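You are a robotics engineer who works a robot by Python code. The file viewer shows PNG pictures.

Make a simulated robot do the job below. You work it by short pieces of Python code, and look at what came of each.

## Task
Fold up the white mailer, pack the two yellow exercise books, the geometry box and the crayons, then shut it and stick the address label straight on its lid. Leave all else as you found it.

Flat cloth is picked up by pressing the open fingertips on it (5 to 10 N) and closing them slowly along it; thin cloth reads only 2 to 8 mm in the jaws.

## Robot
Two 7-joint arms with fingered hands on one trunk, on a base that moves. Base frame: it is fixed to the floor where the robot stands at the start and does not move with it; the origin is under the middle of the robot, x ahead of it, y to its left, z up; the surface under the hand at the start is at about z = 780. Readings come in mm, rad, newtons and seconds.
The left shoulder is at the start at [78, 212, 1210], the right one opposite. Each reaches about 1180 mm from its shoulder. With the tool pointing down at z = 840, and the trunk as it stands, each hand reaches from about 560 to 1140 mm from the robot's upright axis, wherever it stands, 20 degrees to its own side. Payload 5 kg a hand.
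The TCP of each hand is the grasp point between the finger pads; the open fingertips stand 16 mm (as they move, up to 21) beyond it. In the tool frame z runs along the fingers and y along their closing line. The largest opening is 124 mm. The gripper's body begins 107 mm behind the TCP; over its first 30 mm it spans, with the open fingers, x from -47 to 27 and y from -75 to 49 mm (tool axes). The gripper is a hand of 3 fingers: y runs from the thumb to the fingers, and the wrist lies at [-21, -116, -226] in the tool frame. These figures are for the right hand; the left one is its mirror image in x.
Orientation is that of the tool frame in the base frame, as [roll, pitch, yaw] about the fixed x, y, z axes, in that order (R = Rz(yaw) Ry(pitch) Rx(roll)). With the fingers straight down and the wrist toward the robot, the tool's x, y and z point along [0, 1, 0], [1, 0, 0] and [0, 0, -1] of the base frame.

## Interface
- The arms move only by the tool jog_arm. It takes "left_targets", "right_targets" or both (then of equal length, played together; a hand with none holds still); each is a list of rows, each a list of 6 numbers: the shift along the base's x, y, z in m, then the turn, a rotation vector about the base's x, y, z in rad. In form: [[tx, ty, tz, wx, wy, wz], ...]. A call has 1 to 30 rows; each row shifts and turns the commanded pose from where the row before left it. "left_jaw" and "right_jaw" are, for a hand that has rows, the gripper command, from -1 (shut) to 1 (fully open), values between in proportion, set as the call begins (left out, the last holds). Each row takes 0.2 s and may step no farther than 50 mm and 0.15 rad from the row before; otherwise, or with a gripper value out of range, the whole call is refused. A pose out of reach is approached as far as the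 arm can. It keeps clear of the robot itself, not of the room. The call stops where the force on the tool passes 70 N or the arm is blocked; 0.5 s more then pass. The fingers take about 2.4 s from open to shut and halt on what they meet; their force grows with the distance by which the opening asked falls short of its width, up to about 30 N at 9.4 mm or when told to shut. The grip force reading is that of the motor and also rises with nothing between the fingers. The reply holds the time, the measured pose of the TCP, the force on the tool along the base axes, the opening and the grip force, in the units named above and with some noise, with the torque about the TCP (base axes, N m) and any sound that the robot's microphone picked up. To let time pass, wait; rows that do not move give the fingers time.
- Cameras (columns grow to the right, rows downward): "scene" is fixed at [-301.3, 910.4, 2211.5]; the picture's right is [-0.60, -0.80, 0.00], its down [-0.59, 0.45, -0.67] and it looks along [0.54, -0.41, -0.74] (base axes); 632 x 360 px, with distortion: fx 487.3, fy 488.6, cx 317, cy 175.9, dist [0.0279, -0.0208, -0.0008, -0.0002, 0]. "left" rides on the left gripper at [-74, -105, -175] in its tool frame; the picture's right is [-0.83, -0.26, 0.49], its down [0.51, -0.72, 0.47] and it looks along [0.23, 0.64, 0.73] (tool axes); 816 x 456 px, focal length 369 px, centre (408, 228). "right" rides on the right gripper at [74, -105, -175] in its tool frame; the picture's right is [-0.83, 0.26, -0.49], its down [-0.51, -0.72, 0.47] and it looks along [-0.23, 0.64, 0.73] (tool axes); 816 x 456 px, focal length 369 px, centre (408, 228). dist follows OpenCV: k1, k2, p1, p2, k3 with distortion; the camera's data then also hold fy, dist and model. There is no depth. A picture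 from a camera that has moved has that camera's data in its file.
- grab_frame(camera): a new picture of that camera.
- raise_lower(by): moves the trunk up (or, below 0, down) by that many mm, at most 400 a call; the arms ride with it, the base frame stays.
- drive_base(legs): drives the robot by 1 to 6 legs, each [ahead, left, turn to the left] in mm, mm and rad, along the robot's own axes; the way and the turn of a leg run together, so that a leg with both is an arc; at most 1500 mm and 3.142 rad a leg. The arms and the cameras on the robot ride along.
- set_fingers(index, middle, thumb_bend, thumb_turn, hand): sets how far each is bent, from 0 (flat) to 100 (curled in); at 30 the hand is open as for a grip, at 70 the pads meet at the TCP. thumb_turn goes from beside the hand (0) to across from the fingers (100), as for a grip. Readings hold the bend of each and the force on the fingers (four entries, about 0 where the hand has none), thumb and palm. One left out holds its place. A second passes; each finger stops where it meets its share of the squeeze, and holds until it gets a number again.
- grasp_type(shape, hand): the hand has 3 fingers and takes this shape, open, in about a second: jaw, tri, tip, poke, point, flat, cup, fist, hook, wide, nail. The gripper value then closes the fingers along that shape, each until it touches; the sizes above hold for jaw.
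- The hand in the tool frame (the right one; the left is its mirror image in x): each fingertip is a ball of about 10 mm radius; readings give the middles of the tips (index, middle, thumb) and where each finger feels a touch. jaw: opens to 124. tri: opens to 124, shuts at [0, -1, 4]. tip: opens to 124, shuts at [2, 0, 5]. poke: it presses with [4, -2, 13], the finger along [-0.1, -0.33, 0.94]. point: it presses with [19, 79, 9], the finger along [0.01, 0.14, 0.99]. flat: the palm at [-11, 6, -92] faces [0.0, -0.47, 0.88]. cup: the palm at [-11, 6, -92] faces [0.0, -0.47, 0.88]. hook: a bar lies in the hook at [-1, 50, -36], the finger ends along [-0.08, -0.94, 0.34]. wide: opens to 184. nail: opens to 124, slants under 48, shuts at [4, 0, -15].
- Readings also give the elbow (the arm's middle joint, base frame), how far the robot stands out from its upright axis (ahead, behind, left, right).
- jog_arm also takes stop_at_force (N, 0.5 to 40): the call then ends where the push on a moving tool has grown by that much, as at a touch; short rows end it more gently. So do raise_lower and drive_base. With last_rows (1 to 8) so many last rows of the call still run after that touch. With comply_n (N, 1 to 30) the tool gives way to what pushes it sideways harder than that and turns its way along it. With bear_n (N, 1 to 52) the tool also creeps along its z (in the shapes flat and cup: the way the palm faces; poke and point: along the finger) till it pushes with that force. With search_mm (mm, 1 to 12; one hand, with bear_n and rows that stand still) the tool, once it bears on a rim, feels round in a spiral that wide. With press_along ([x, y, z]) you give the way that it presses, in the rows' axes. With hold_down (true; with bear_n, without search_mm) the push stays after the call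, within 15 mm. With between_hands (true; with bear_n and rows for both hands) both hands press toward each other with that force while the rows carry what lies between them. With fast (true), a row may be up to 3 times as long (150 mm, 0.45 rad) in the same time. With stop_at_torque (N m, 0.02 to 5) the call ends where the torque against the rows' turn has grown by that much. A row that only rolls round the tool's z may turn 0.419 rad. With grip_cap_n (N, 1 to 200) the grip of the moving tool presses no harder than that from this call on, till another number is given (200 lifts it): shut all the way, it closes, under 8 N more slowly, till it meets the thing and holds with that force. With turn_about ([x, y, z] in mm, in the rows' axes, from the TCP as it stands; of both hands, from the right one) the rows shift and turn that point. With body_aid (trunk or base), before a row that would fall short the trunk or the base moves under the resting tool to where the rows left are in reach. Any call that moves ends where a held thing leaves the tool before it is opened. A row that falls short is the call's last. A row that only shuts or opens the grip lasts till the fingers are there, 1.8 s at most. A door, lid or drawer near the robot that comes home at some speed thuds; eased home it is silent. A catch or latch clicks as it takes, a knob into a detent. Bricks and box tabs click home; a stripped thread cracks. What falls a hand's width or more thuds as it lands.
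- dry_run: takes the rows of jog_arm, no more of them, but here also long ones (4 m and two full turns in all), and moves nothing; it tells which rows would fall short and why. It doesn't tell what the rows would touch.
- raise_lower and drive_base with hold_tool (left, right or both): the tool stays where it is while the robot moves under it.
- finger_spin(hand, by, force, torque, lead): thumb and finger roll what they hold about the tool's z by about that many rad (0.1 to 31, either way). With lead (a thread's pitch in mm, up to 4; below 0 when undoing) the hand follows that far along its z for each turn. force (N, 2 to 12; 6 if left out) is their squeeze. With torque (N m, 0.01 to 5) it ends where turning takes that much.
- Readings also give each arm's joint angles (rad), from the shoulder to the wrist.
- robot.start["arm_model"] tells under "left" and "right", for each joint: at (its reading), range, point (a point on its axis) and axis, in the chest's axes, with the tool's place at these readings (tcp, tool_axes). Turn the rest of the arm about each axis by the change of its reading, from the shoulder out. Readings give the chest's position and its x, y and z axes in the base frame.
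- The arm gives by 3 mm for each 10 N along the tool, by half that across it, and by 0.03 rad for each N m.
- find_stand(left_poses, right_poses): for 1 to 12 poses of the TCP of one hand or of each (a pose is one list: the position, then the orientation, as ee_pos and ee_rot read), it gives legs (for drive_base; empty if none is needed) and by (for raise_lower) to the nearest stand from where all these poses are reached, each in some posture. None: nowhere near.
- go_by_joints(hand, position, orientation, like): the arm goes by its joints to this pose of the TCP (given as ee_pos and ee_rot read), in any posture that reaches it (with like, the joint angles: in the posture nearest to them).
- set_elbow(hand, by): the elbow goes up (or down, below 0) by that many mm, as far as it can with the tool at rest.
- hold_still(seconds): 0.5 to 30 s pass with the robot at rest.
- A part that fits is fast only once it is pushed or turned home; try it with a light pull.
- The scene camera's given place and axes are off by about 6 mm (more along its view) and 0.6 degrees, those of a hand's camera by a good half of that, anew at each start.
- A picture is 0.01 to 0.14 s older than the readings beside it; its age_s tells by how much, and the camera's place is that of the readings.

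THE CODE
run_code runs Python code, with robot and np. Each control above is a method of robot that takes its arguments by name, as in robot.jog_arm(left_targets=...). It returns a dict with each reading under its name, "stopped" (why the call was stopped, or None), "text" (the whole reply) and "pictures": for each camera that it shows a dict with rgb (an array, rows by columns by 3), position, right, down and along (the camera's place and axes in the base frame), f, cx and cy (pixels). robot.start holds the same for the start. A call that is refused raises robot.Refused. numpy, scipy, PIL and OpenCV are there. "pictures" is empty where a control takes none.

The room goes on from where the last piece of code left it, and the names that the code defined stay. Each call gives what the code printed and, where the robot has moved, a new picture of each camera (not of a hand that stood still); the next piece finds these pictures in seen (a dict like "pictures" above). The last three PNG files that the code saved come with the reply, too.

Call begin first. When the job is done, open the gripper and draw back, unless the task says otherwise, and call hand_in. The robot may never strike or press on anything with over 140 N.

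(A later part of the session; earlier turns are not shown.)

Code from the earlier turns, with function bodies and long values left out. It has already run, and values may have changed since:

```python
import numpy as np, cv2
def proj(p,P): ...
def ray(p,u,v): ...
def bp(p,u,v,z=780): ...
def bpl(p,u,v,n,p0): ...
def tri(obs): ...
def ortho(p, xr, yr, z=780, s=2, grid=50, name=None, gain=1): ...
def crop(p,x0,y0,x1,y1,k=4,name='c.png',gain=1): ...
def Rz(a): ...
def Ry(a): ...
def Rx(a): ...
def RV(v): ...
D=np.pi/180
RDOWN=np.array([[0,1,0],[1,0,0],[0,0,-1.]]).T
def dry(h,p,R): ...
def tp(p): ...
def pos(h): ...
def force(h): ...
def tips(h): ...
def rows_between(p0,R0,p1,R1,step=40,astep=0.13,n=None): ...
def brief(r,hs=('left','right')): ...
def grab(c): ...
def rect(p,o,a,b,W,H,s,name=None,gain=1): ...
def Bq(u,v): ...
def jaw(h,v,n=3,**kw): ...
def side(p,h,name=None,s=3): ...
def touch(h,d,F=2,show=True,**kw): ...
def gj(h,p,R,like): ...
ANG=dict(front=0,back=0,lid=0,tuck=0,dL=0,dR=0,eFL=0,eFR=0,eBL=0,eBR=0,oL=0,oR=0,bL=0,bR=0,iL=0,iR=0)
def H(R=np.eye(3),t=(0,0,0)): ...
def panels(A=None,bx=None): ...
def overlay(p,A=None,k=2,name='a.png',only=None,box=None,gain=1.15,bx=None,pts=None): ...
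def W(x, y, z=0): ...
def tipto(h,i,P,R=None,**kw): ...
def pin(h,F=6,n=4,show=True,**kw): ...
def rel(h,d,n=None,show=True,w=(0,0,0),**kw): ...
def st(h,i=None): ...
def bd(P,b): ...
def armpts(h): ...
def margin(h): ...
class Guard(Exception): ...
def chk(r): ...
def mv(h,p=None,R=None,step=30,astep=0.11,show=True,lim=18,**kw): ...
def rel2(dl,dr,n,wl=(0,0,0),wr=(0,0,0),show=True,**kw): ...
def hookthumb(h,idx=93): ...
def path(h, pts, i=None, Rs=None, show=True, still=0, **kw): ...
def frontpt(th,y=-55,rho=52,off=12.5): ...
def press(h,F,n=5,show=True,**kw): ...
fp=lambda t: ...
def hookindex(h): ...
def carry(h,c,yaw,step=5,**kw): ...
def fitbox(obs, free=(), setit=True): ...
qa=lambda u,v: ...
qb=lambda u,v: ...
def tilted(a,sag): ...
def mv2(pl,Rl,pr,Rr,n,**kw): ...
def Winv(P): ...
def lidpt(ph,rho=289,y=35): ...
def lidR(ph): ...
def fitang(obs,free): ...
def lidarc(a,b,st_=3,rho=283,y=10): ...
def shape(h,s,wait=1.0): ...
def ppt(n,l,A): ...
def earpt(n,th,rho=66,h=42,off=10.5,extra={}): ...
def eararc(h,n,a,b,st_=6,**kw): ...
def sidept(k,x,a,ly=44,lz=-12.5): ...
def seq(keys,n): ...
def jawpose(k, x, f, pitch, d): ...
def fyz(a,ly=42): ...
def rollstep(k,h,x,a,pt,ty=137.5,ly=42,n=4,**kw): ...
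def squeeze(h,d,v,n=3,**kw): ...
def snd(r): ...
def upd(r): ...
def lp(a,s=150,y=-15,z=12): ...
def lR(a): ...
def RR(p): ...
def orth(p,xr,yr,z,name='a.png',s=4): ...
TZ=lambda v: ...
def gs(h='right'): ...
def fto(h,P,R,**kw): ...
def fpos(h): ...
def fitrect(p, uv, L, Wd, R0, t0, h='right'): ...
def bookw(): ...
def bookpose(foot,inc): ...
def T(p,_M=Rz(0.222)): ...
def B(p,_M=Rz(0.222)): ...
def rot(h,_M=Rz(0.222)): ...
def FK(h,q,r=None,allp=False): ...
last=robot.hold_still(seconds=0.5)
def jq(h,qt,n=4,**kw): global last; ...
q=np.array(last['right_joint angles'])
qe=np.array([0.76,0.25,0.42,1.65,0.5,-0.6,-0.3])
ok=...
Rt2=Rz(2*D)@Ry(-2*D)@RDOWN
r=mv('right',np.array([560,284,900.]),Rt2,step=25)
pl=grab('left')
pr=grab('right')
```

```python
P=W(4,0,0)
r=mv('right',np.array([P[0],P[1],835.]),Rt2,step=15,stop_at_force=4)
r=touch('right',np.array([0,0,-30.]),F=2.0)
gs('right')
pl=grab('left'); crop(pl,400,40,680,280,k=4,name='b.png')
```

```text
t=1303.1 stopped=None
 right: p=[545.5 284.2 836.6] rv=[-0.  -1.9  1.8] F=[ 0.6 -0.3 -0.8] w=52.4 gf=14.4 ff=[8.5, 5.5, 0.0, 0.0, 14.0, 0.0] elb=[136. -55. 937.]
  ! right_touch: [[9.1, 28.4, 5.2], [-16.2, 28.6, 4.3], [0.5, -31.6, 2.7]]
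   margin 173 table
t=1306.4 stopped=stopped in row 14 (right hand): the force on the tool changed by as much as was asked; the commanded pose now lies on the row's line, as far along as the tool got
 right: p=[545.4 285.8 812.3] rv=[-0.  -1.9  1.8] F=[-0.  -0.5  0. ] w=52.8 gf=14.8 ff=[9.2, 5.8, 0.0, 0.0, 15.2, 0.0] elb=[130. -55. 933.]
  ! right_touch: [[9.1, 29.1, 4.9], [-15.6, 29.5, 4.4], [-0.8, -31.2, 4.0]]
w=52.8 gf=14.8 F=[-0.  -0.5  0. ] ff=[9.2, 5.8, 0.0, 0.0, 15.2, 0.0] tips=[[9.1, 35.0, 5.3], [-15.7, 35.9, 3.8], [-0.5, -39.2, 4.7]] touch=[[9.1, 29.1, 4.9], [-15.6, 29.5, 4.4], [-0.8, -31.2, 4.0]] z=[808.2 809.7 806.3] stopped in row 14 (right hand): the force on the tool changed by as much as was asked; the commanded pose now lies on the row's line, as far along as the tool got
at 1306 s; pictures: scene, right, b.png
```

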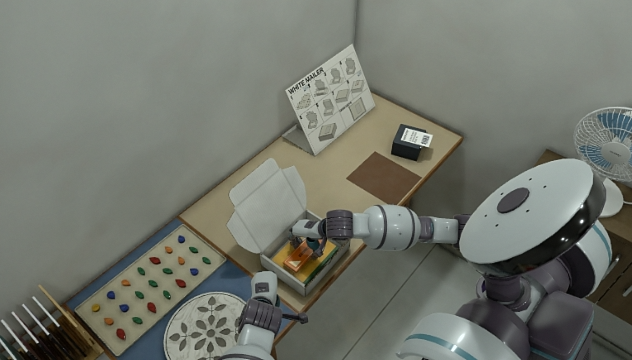

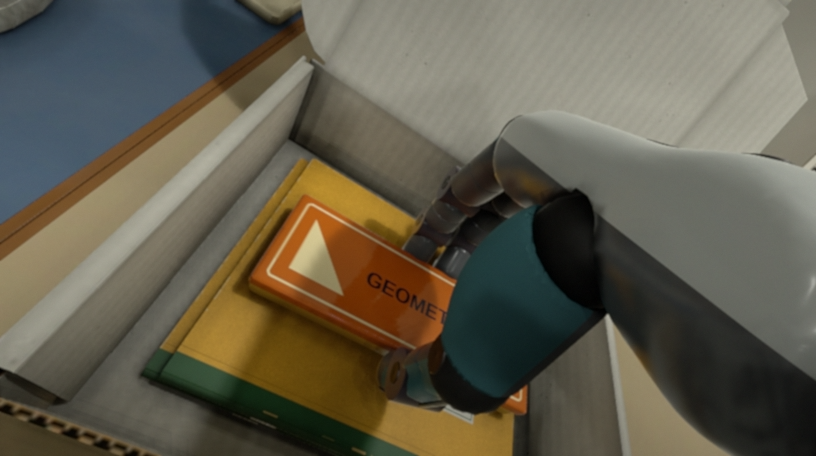

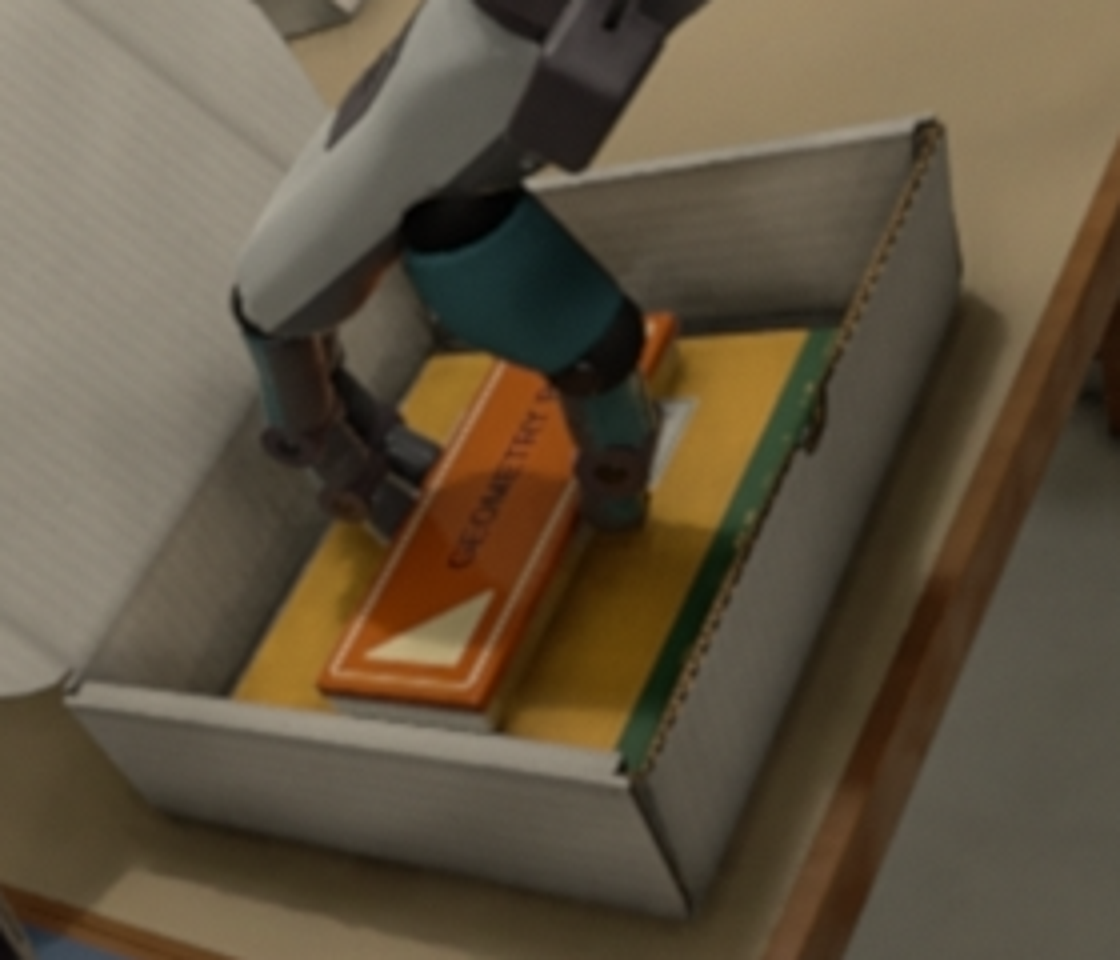

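```python
r=jaw('right',0.08,4)
gs('right')
r=rel('right',np.array([0,0,70.]),5)
shape('right','poke')
r=jaw('right',-1,3)
st('right')
pr=grab('right'); pl=grab('left')
ortho(pr,(440,660),(150,420),z=811,s=4,grid=20,name='a.png')
ortho(pl,(440,660),(150,420),z=811,s=4,grid=20,name='b.png')
```

```text
w=67.0 gf=0.1 F=[ 0.4  0.3 -0.4] ff=[0.0, 0.1, 0.1, 0.0, 0.0, 0.0] tips=[[8.7, 42.8, 5.0], [-15.4, 43.1, 4.3], [0.3, -45.8, 4.6]] touch=None z=[808.6 809.4 806.1] 
right tip=[501.4 283.6 875.8] F=[ 0.4 -0.2 -0.1] ff=[0.1, 0.0, 0.1, 0.0, 0.0, 0.0] touch=None 
poke [[4.3, 0.8, 4.4], [-13.4, -3.8, -57.0], [8.7, -3.5, -49.1]] [71.0, 93.0, 100.0, 100.0] 0.1
right tip=[541.7 293.3 930.7] F=[-0.3  0.4  0.5] ff=[0.1, 0.0, 0.1, 0.0, 0.1, 0.0] touch=None
at 1313 s; pictures: scene, right, a.png, b.png
```

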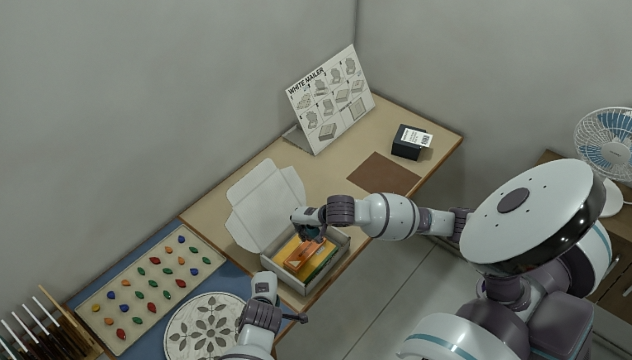

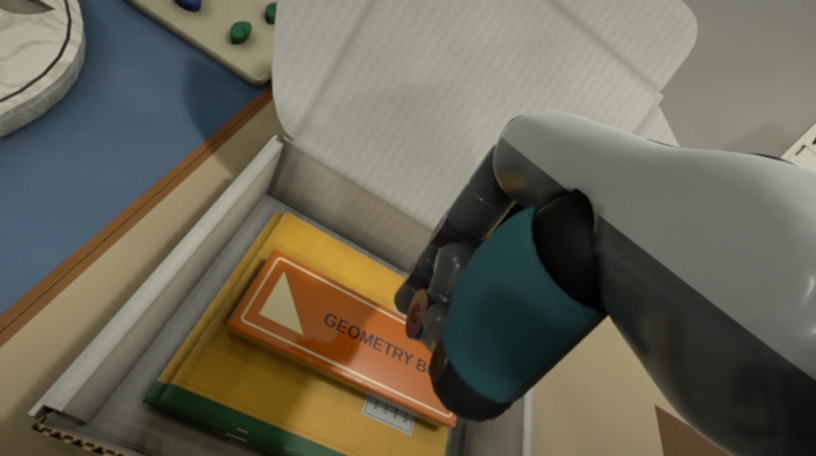

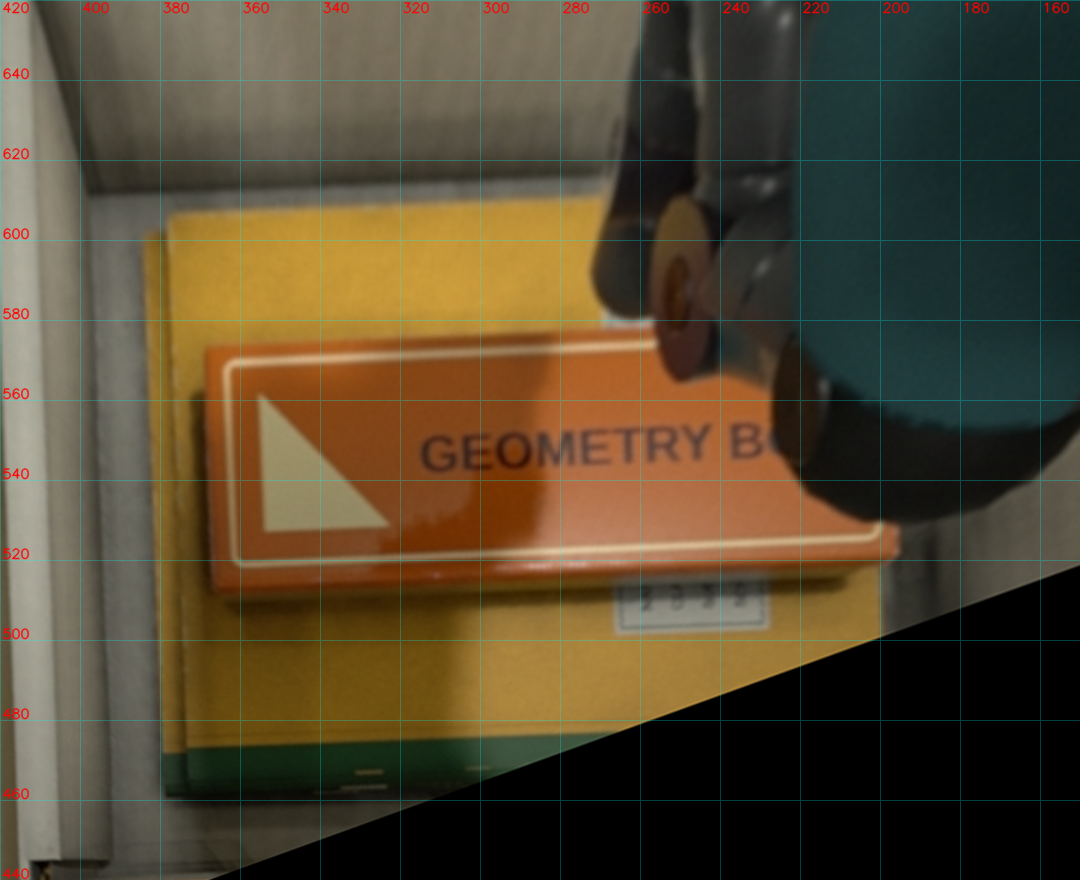

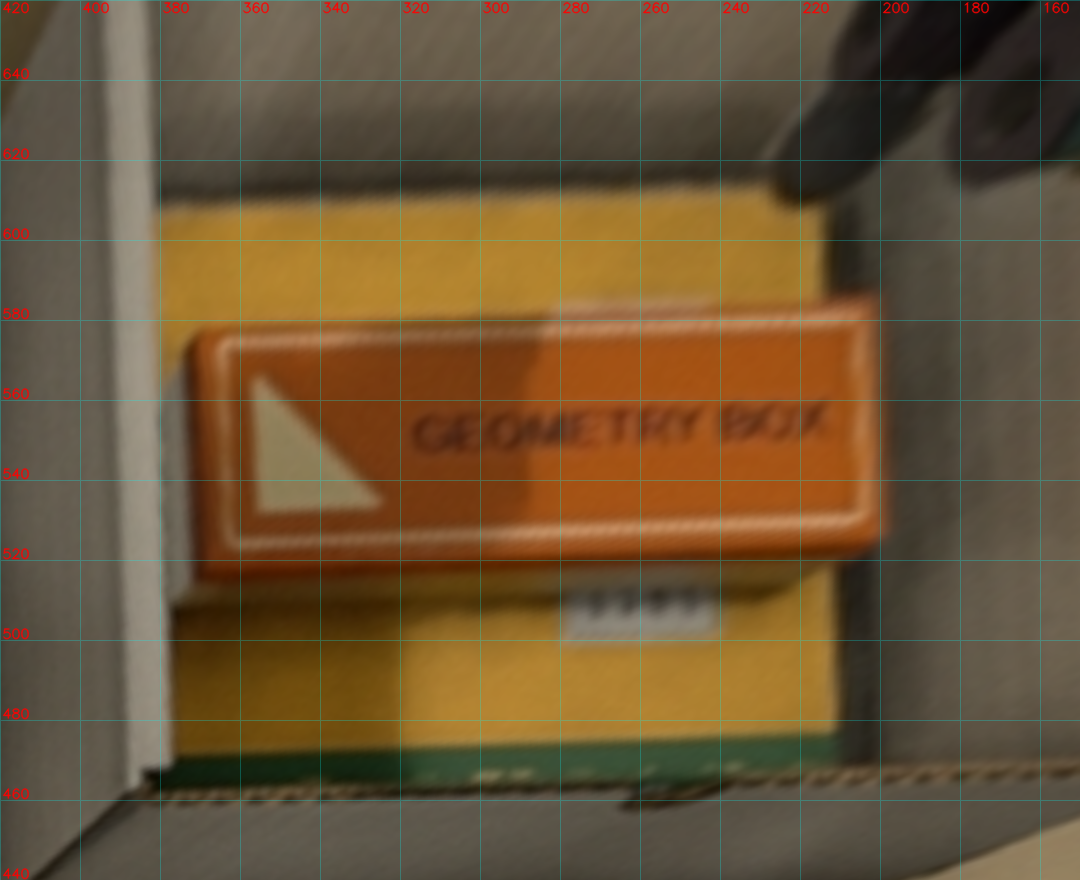

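```python
Rp=Rz(2*D)@Ry(10*D)@RDOWN
tipto('right',0,np.array([502,283,860.]),Rp,step=20)
tipto('right',0,np.array([502,283,808.5]),Rp,step=10,stop_at_force=3)
st('right',0)
r=rel('right',np.array([np.cos(2*D),np.sin(2*D),0])*51,10,stop_at_force=4)
st('right',0)
r=rel('right',np.array([-10,0,0.]),2,show=False)
r=rel('right',np.array([-10,0,110.]),5)
pr=grab('right'); pl=grab('left')
ortho(pr,(440,660),(150,420),z=811,s=4,grid=20,name='a.png')
```

```text
t=1314.5 stopped=None
 right: p=[499.4 277.4 863.2] rv=[-0.2  9.7  1.9] F=[-0.4 -0.7 -0.3] w=0.1 gf=0.0 ff=[0.0, 0.0, 0.0, 0.0, 0.0, 0.0] elb=[147. -54. 946.]
   margin 198 table
t=1316.8 stopped=None
 right: p=[503.3 279.5 815.2] rv=[ 0.1 10.2  1.9] F=[-0.4  1.2  0.2] w=0.1 gf=0.0 ff=[0.0, 0.0, 0.1, 0.0, 0.0, 0.0] elb=[135. -50. 934.]
   margin 171 table
right tip=[503.2 283.9 810.7] F=[-0.4  1.2  0.2] ff=[0.0, 0.0, 0.1, 0.0, 0.0, 0.0] touch=None 
right tip=[559.1 289.8 863.9] F=[-1.2  0.3  1.5] ff=[0.3, 0.1, 0.1, 0.1, 0.0, 0.0] touch=[[5.7, 12.2, -0.6], None, None] 
right tip=[554.  285.5 810.4] F=[-1.2  0.3  1.5] ff=[0.3, 0.1, 0.1, 0.1, 0.0, 0.0] touch=[[5.7, 12.2, -0.6], None, None] 
right tip=[537.2 292.2 972.8] F=[ 0.6 -0.1  0.6] ff=[0.1, 0.1, 0.0, 0.0, 0.1, 0.0] touch=None
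at 1321 s; pictures: scene, right, a.png
```

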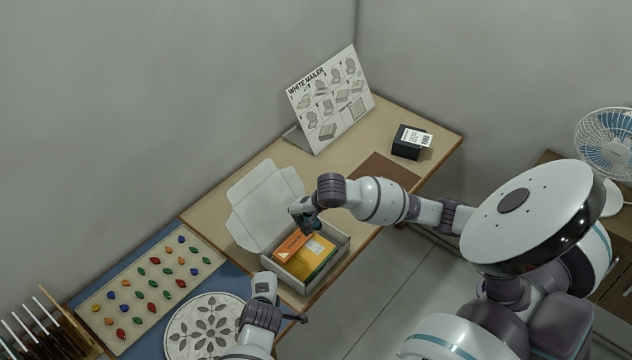

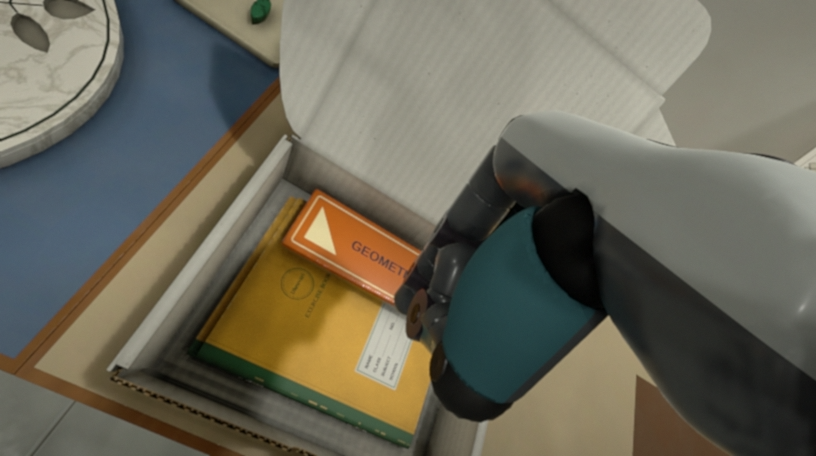

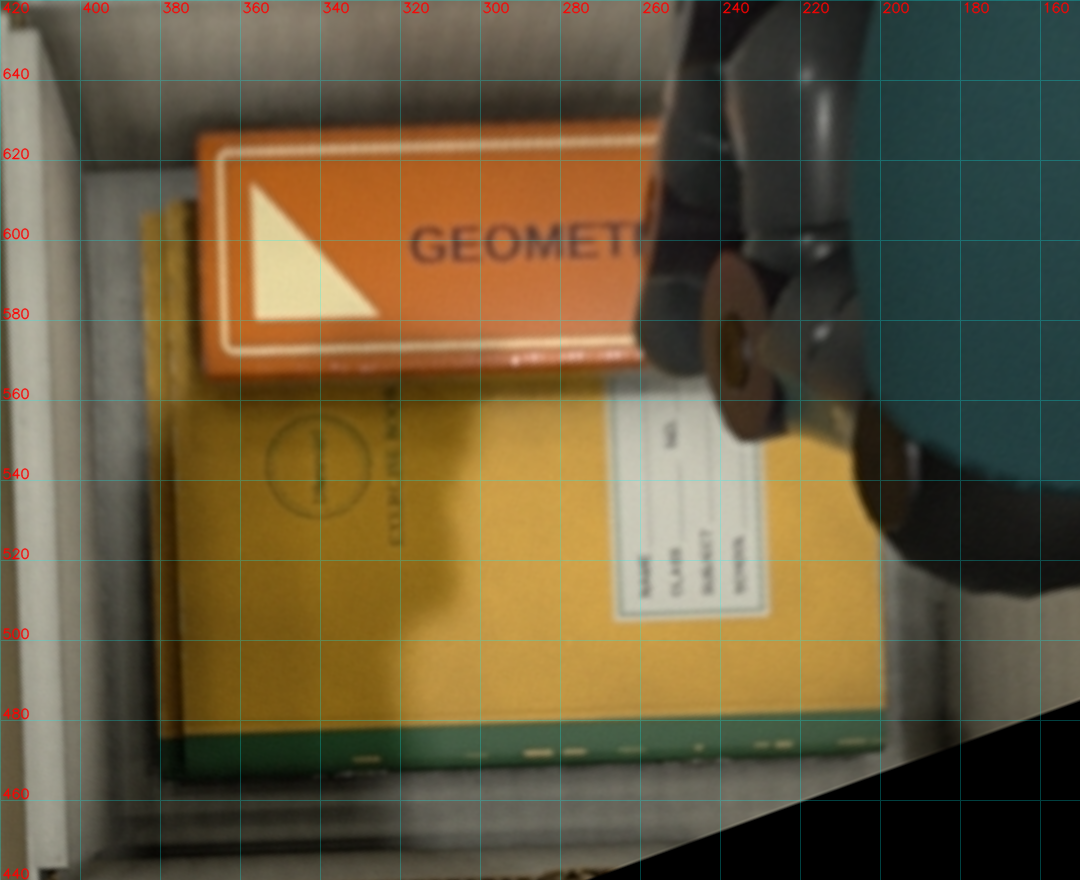

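```python
r=mv('right',np.array([470,60,980.]),Rz(35*D)@Ry(-10*D)@RDOWN,step=25)
Rl=Rz(0)@Ry(-5*D)@RDOWN
dry('left',np.array([500,860,980.]),Rl)
r=mv('left',np.array([500,860,980.]),Rl,step=25); print(r['left_joint angles'])
pl=grab('left')
ortho(pl,(440,720),(760,1060),z=795,s=4,grid=20,name='a.png')
```

```text
t=1324.8 stopped=None
 right: p=[469.8  58.3 982.8] rv=[  3.  -10.1  35. ] F=[-0.9  0.7  0.4] w=0.1 gf=0.0 ff=[0.0, 0.0, 0.0, 0.1, 0.1, 0.1] elb=[ -15. -273. 1089.]
   margin 72 fan
every row is in reach
left fingertips at the last pose, as now bent (base frame): [[301.0, 945.0, 978.0], [287.0, 960.0, 1037.0], [293.0, 938.0, 1031.0]]
t=1328.4 stopped=None
 left: p=[500.5 860.2 981.7] rv=[-0.1 -4.8 -0.4] F=[-0.6  0.9 -0.5] w=0.3 gf=0.1 ff=[0.1, 0.0, 0.1, 0.0, 0.0, 0.1] elb=[ -36. 1048. 1293.]
   margin 364 table
[1.337, 1.539, -1.234, 2.0, 0.993, -0.737, 0.71]
at 1328 s; pictures: scene, right, left, a.png
```

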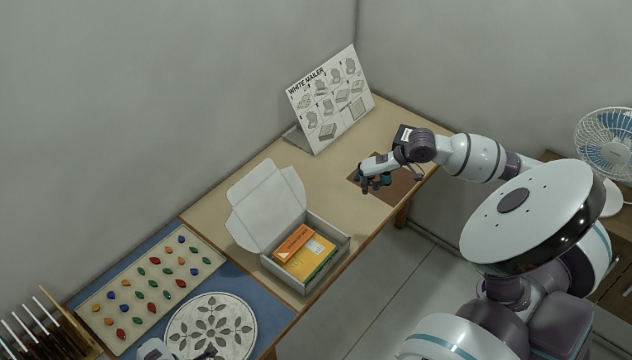

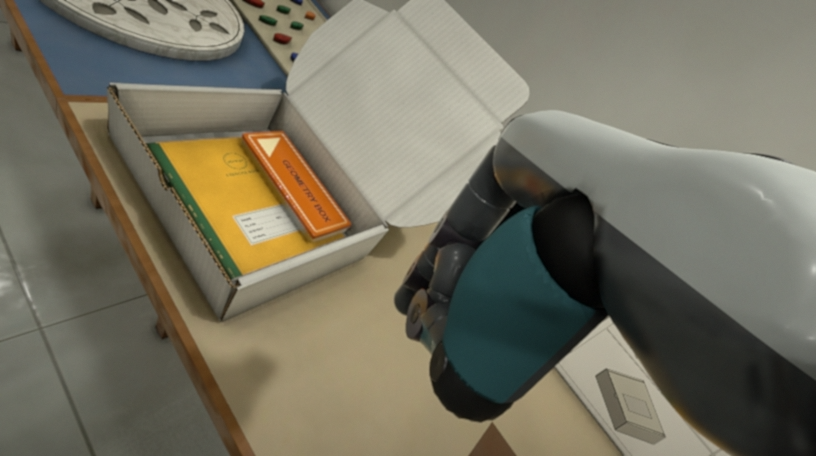

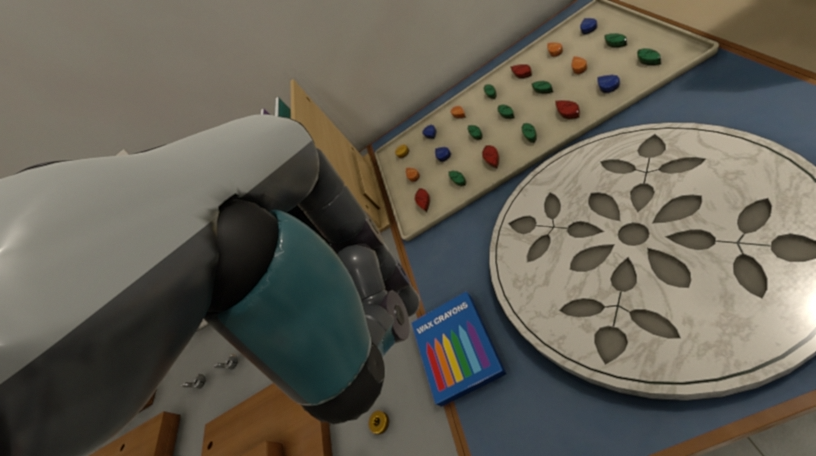

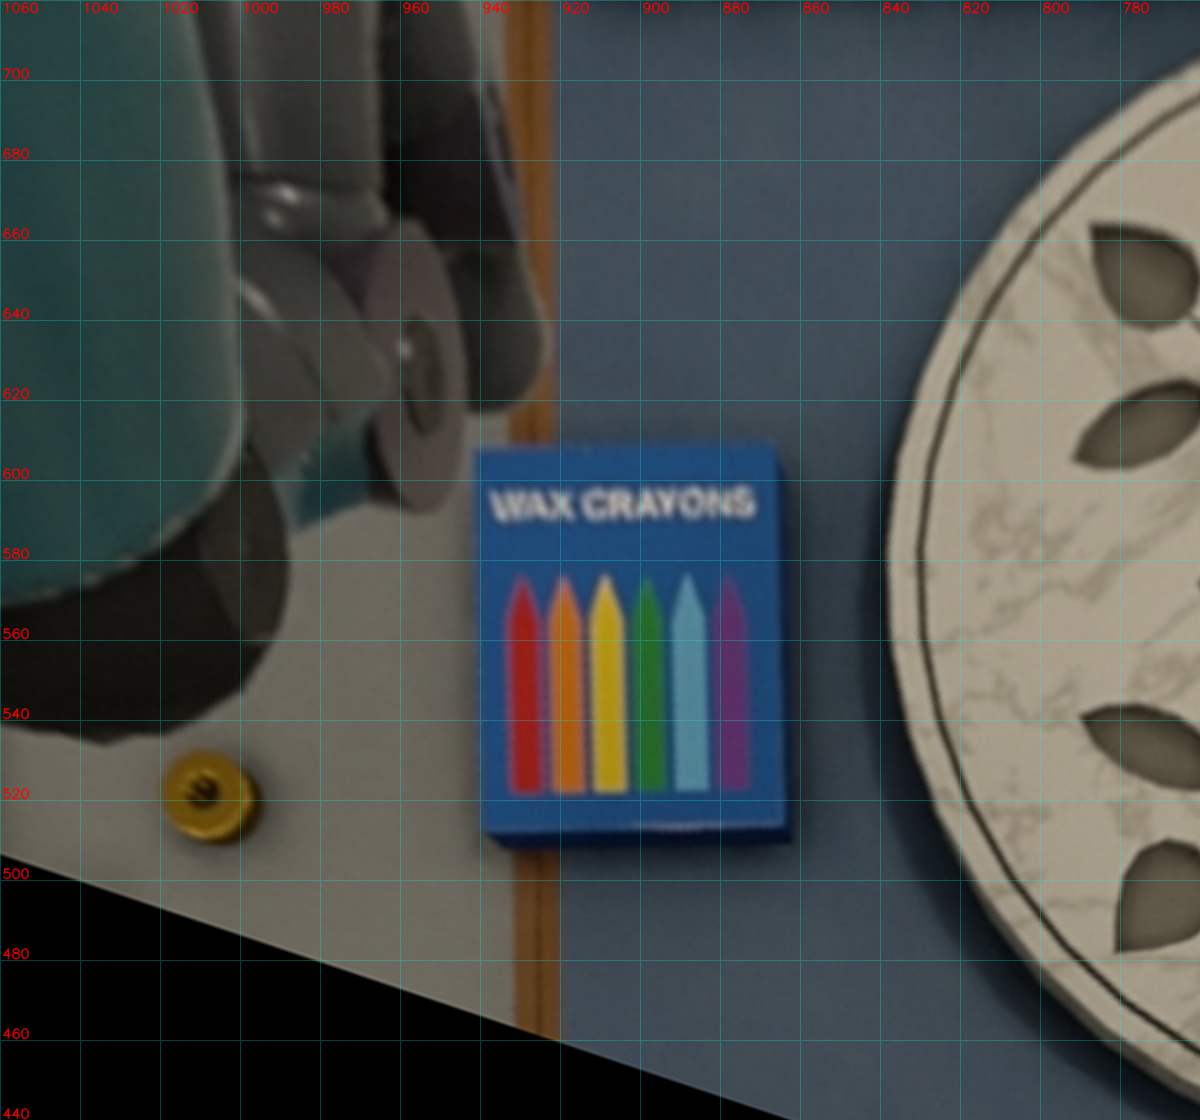

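```python
pl1=pl
shape('left','jaw')
Rc=Rz(1.5*D)@Ry(-1*D)@RDOWN
r=mv('left',np.array([561,903,870.]),Rc,step=20,left_jaw=0.9)
jaw('left',0.9,4); gs('left')
pl=grab('left')
ortho(pl,(480,660),(820,1000),z=793,s=5,grid=20,name='a.png')
```

```text
jaw [[-8.4, 70.9, 4.0], [14.3, 71.5, 5.7], [0.1, -72.1, 1.7]] [31.0, 30.0, 34.0, 97.0] 116.0
t=1333.3 stopped=None
 left: p=[563.6 902.9 870.6] rv=[-0.  -1.2  1.7] F=[-0.5 -0.8 -0.1] w=115.3 gf=0.1 ff=[0.0, 0.0, 0.1, 0.0, 0.1, 0.1] elb=[  37. 1029. 1242.]
   margin 254 rack
w=115.3 gf=0.1 F=[ 0.1 -0.   0.5] ff=[0.0, 0.1, 0.0, 0.0, 0.1, 0.0] tips=[[-8.9, 68.7, 4.5], [14.9, 69.4, 5.4], [0.1, -70.2, 2.8]] touch=None z=[866.8 865.9 865.7]
at 1334 s; pictures: scene, left, a.png
```

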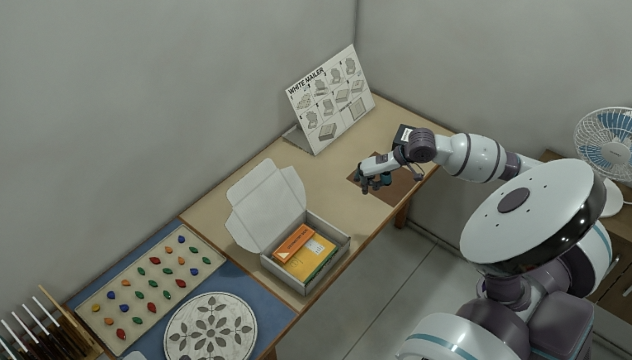

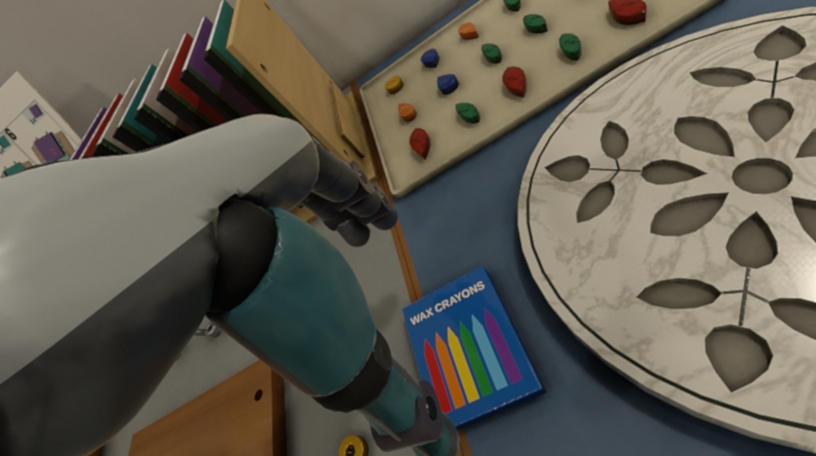

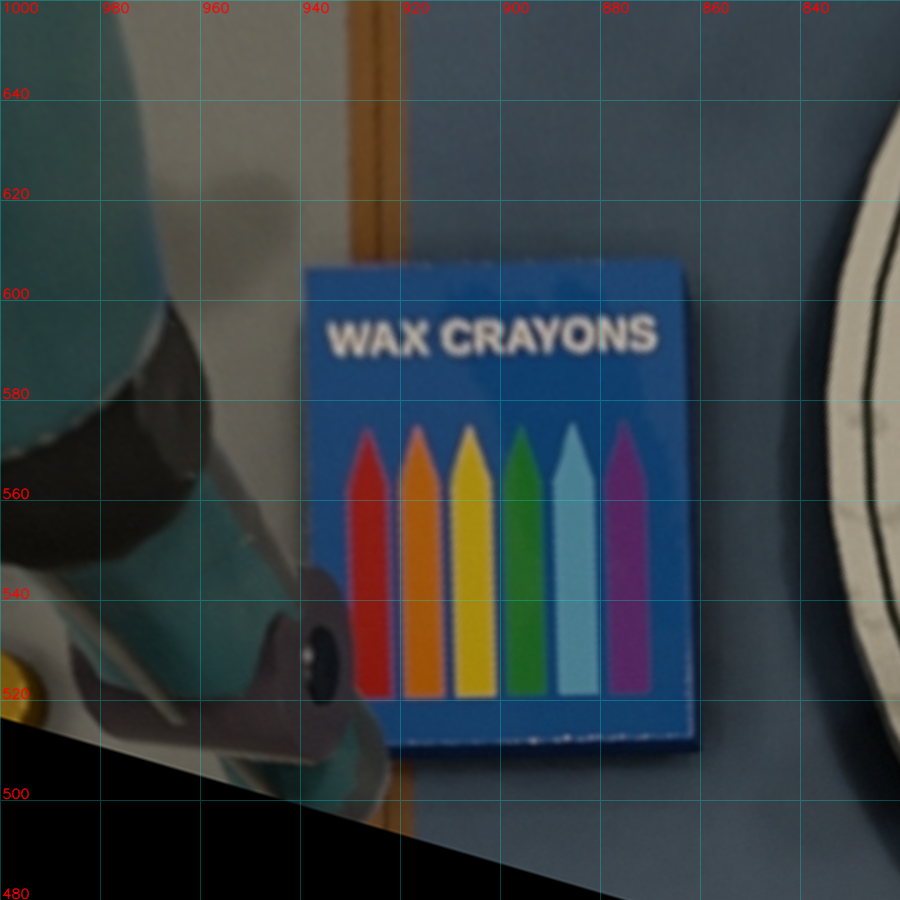

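```python
r=mv('left',np.array([560,899.5,812.]),Rc,step=15,stop_at_force=4)
r=touch('left',np.array([0,0,-22.]),F=2.0)
gs('left')
```

```text
t=1337.0 stopped=None
 left: p=[558.9 900.1 810.4] rv=[-0.2 -1.2  1.7] F=[-0.1  0.  -0.2] w=115.3 gf=0.0 ff=[0.0, 0.0, 0.0, 0.0, 0.0, 0.1] elb=[  51. 1022. 1222.]
   margin 198 table
t=1339.8 stopped=stopped in row 11 (left hand): the force on the tool changed by as much as was asked; the commanded pose now lies on the row's line, as far along as the tool got
 left: p=[558.8 898.8 794.4] rv=[ 0.2 -0.9  1.7] F=[0.2 1.3 0.5] w=115.3 gf=0.0 ff=[0.0, 0.3, 0.1, 0.0, 0.2, 0.0] elb=[  52. 1020. 1216.]
w=115.3 gf=0.0 F=[0.2 1.3 0.5] ff=[0.0, 0.3, 0.1, 0.0, 0.2, 0.0] tips=[[-8.9, 68.7, 4.5], [14.9, 69.4, 5.4], [0.1, -70.2, 2.8]] touch=None z=[790.9 790.1 790.5] stopped in row 11 (left hand): the force on the tool changed by as much as was asked; the commanded pose now lies on the row's line, as far along as the tool got
at 1340 s; pictures: scene, left
```

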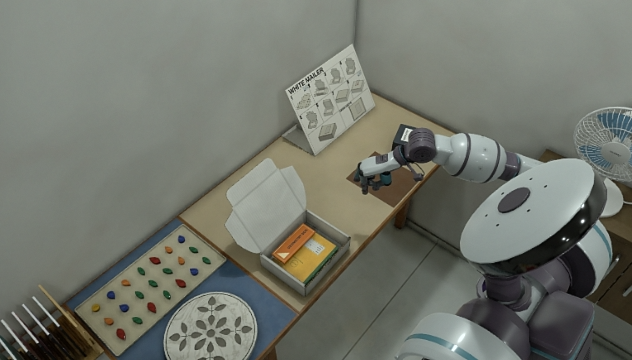

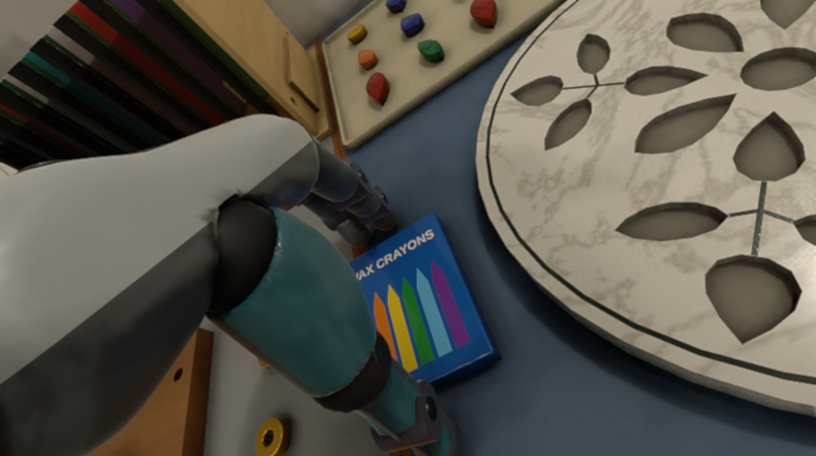

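```python
r=rel('left',np.array([0,0,0.8]),1,show=False)
r=jaw('left',0.25,6,grip_cap_n=10)
gs('left')
r=rel('left',np.array([0,0,15.]),4,show=False)
gs('left')
last=robot.hold_still(seconds=1); upd(last); print(last['left_mean force'])
```

```text
w=89.5 gf=9.8 F=[ 0.6 -1.   1.5] ff=[6.8, 3.2, 0.0, 0.0, 11.3, 0.0] tips=[[-9.2, 54.7, 5.4], [15.0, 54.7, 4.9], [0.4, -56.4, 3.0]] touch=[[-9.1, 46.5, 5.3], [16.5, 48.0, 5.6], [-1.6, -49.8, 5.0]] z=[791.2 791.8 792.1] 
w=90.9 gf=9.6 F=[ 0.6 -0.6 -1.1] ff=[7.0, 3.3, 0.0, 0.0, 10.2, 0.0] tips=[[-9.2, 54.7, 5.4], [15.0, 54.7, 4.9], [0.3, -55.4, 3.0]] touch=[[-8.8, 46.7, 5.1], [15.8, 48.5, 4.7], [0.3, -48.8, 3.8]] z=[806.  806.6 806.7] 
[-0.09, 0.28, -0.42]
at 1344 s; pictures: scene, left
```

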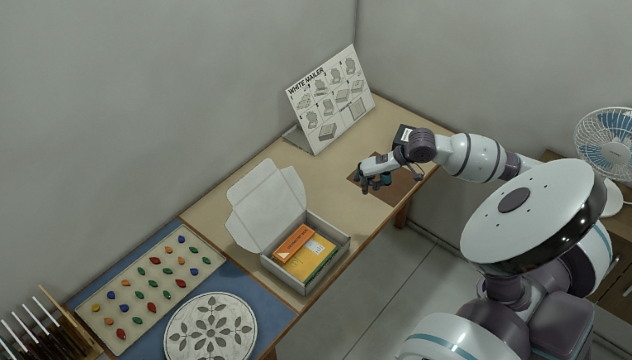

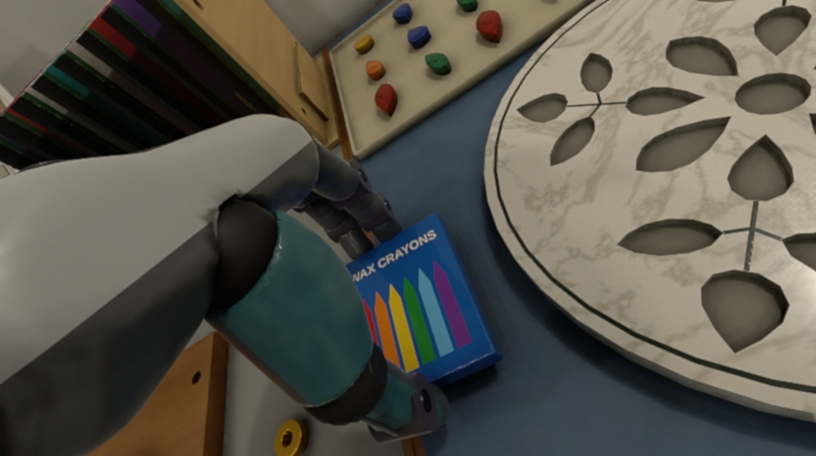

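```python
r=mv('left',np.array([545,890,890.]),Rc,step=15)
gs('left')
Rc2=Rz(-88*D)@Ry(-1*D)@RDOWN
dry('left',np.array([520,284,900.]),Rc2)
```

```text
t=1345.2 stopped=None
 left: p=[545.9 888.5 890.6] rv=[-0.3 -1.1  1.3] F=[ 0.3 -0.1 -0.1] w=90.6 gf=10.5 ff=[6.9, 3.3, 0.1, 0.0, 10.3, 0.0] elb=[  26. 1034. 1253.]
  ! left_touch: [[-7.1, 47.5, 5.4], [15.2, 48.4, 4.8], [-0.6, -48.3, 3.6]]
   margin 277 rack
w=90.6 gf=10.5 F=[ 0.3 -0.1 -0.1] ff=[6.9, 3.3, 0.1, 0.0, 10.3, 0.0] tips=[[-8.1, 54.7, 4.6], [16.3, 54.9, 5.0], [0.3, -55.4, 3.0]] touch=[[-7.1, 47.5, 5.4], [15.2, 48.4, 4.8], [-0.6, -48.3, 3.6]] z=[887.1 886.5 886.6] 
every row is in reach
left fingertips at the last pose, as now bent (base frame): [[450.0, 338.0, 896.0], [473.0, 343.0, 896.0], [429.0, 446.0, 895.0]]
at 1345 s; pictures: scene, left
```

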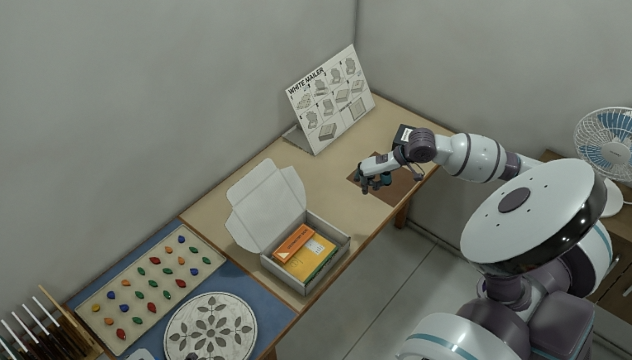

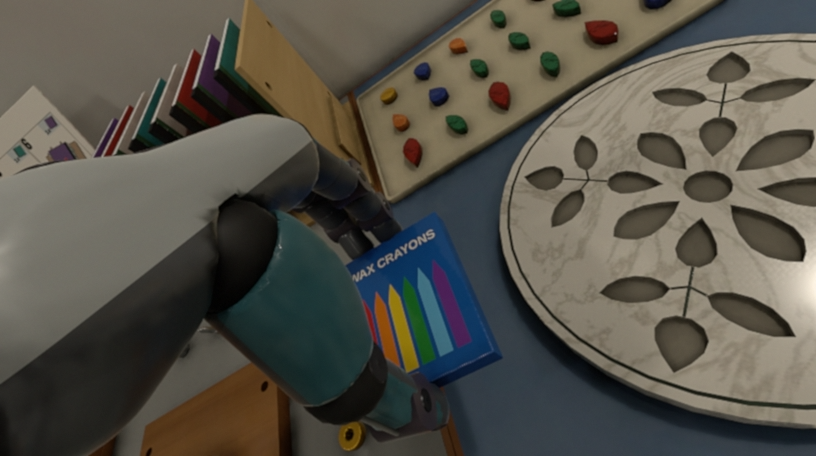

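```python
r=mv('left',np.array([525,560,910.]),Rz(-50*D)@Ry(-1*D)@RDOWN,step=25,astep=0.08)
r=mv('left',np.array([519,283,880.]),Rc2,step=20,astep=0.07)
gs('left')
pr=grab('right'); pl=grab('left')
overlay(pl,ANG,k=2,name='a.png')
```

```text
t=1349.5 stopped=None
 left: p=[525.4 562.7 910.4] rv=[ -0.3  -1.1 -49.8] F=[ 0.4 -0.1 -1. ] w=90.6 gf=10.0 ff=[7.1, 3.4, 0.0, 0.0, 10.4, 0.0] elb=[ 153.  973. 1206.]
  ! left_touch: [[-8.0, 47.0, 4.6], [15.3, 48.2, 4.9], [-0.7, -47.7, 4.6]]
   margin 297 table
t=1353.4 stopped=None
 left: p=[517.5 279.4 880.6] rv=[ -0.5  -0.6 -87.7] F=[-0.4  0.3 -0.6] w=90.6 gf=9.9 ff=[7.0, 3.2, 0.0, 0.1, 10.3, 0.0] elb=[ 310.  782. 1146.]
  ! left_touch: [[-7.8, 46.8, 4.7], [16.1, 48.3, 4.6], [0.2, -48.5, 3.8]]
   margin 257 table
w=90.6 gf=9.9 F=[-0.4  0.3 -0.6] ff=[7.0, 3.2, 0.0, 0.1, 10.3, 0.0] tips=[[-8.1, 54.7, 4.6], [16.3, 54.9, 5.0], [0.3, -55.4, 3.0]] touch=[[-7.8, 46.8, 4.7], [16.1, 48.3, 4.6], [0.2, -48.5, 3.8]] z=[876.6 876.3 877. ]
at 1353 s; pictures: scene, left, a.png
```

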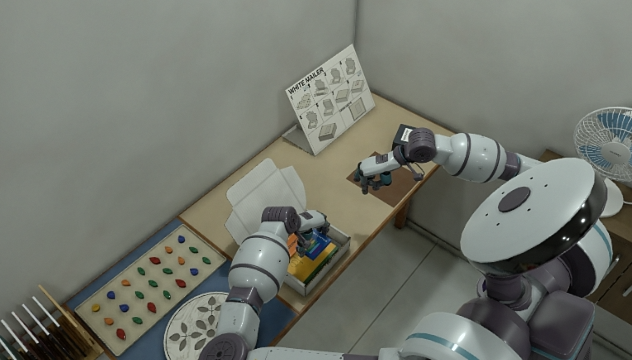

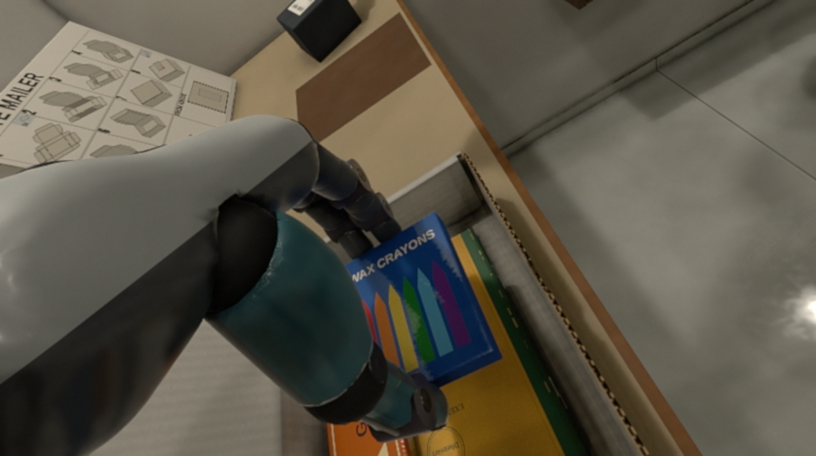

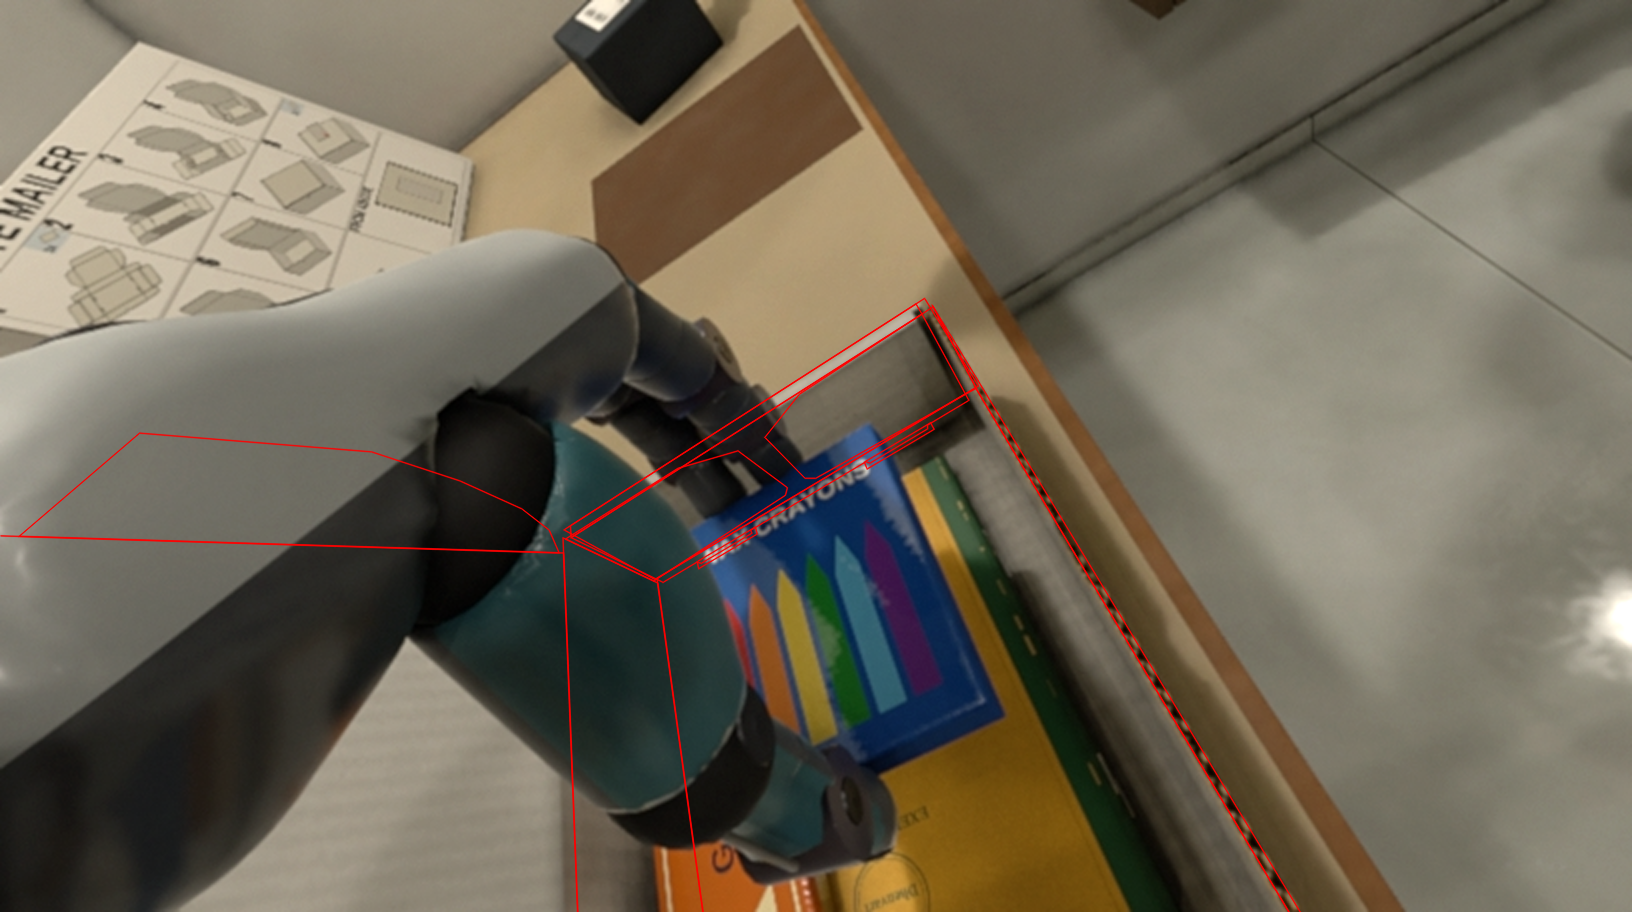

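```python
r=mv('left',np.array([520,288,830.]),Rc2,step=12,stop_at_force=3)
if not r['stopped']:
    r=touch('left',np.array([0,0,-28.]),F=2.0)
gs('left'); print(pos('left'))
pr=grab('right'); crop(pr,90,40,410,330,k=4,name='a.png')
```

```text
t=1355.9 stopped=None
 left: p=[520.8 289.4 829.2] rv=[ -0.8  -0.8 -88.3] F=[-0.2  0.1  0.1] w=90.6 gf=9.6 ff=[7.0, 3.3, 0.0, 0.0, 10.4, 0.1] elb=[ 306.  780. 1123.]
  ! left_touch: [[-7.6, 46.8, 5.0], [15.8, 48.8, 4.7], [0.1, -46.9, 3.8]]
   margin 213 table
t=1358.8 stopped=stopped in row 12 (left hand): the force on the tool changed by as much as was asked; the commanded pose now lies on the row's line, as far along as the tool got
 left: p=[519.4 289.9 809.9] rv=[ -0.5  -0.7 -88.3] F=[0.4 0.5 0.4] w=90.6 gf=10.0 ff=[7.1, 3.3, 0.0, 0.0, 11.3, 0.0] elb=[ 305.  775. 1114.]
  ! left_touch: [[-8.3, 46.7, 5.3], [16.0, 48.0, 5.1], [-0.2, -49.3, 5.1]]
w=90.6 gf=10.0 F=[0.4 0.5 0.4] ff=[7.1, 3.3, 0.0, 0.0, 11.3, 0.0] tips=[[-8.1, 54.7, 4.6], [16.3, 54.9, 5.0], [0.3, -55.4, 3.0]] touch=[[-8.3, 46.7, 5.3], [16.0, 48.0, 5.1], [-0.2, -49.3, 5.1]] z=[806.  805.7 806.1] stopped in row 12 (left hand): the force on the tool changed by as much as was asked; the commanded pose now lies on the row's line, as far along as the tool got
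[519.36712953 289.85864618 809.9       ]
at 1359 s; pictures: scene, left, a.png
```

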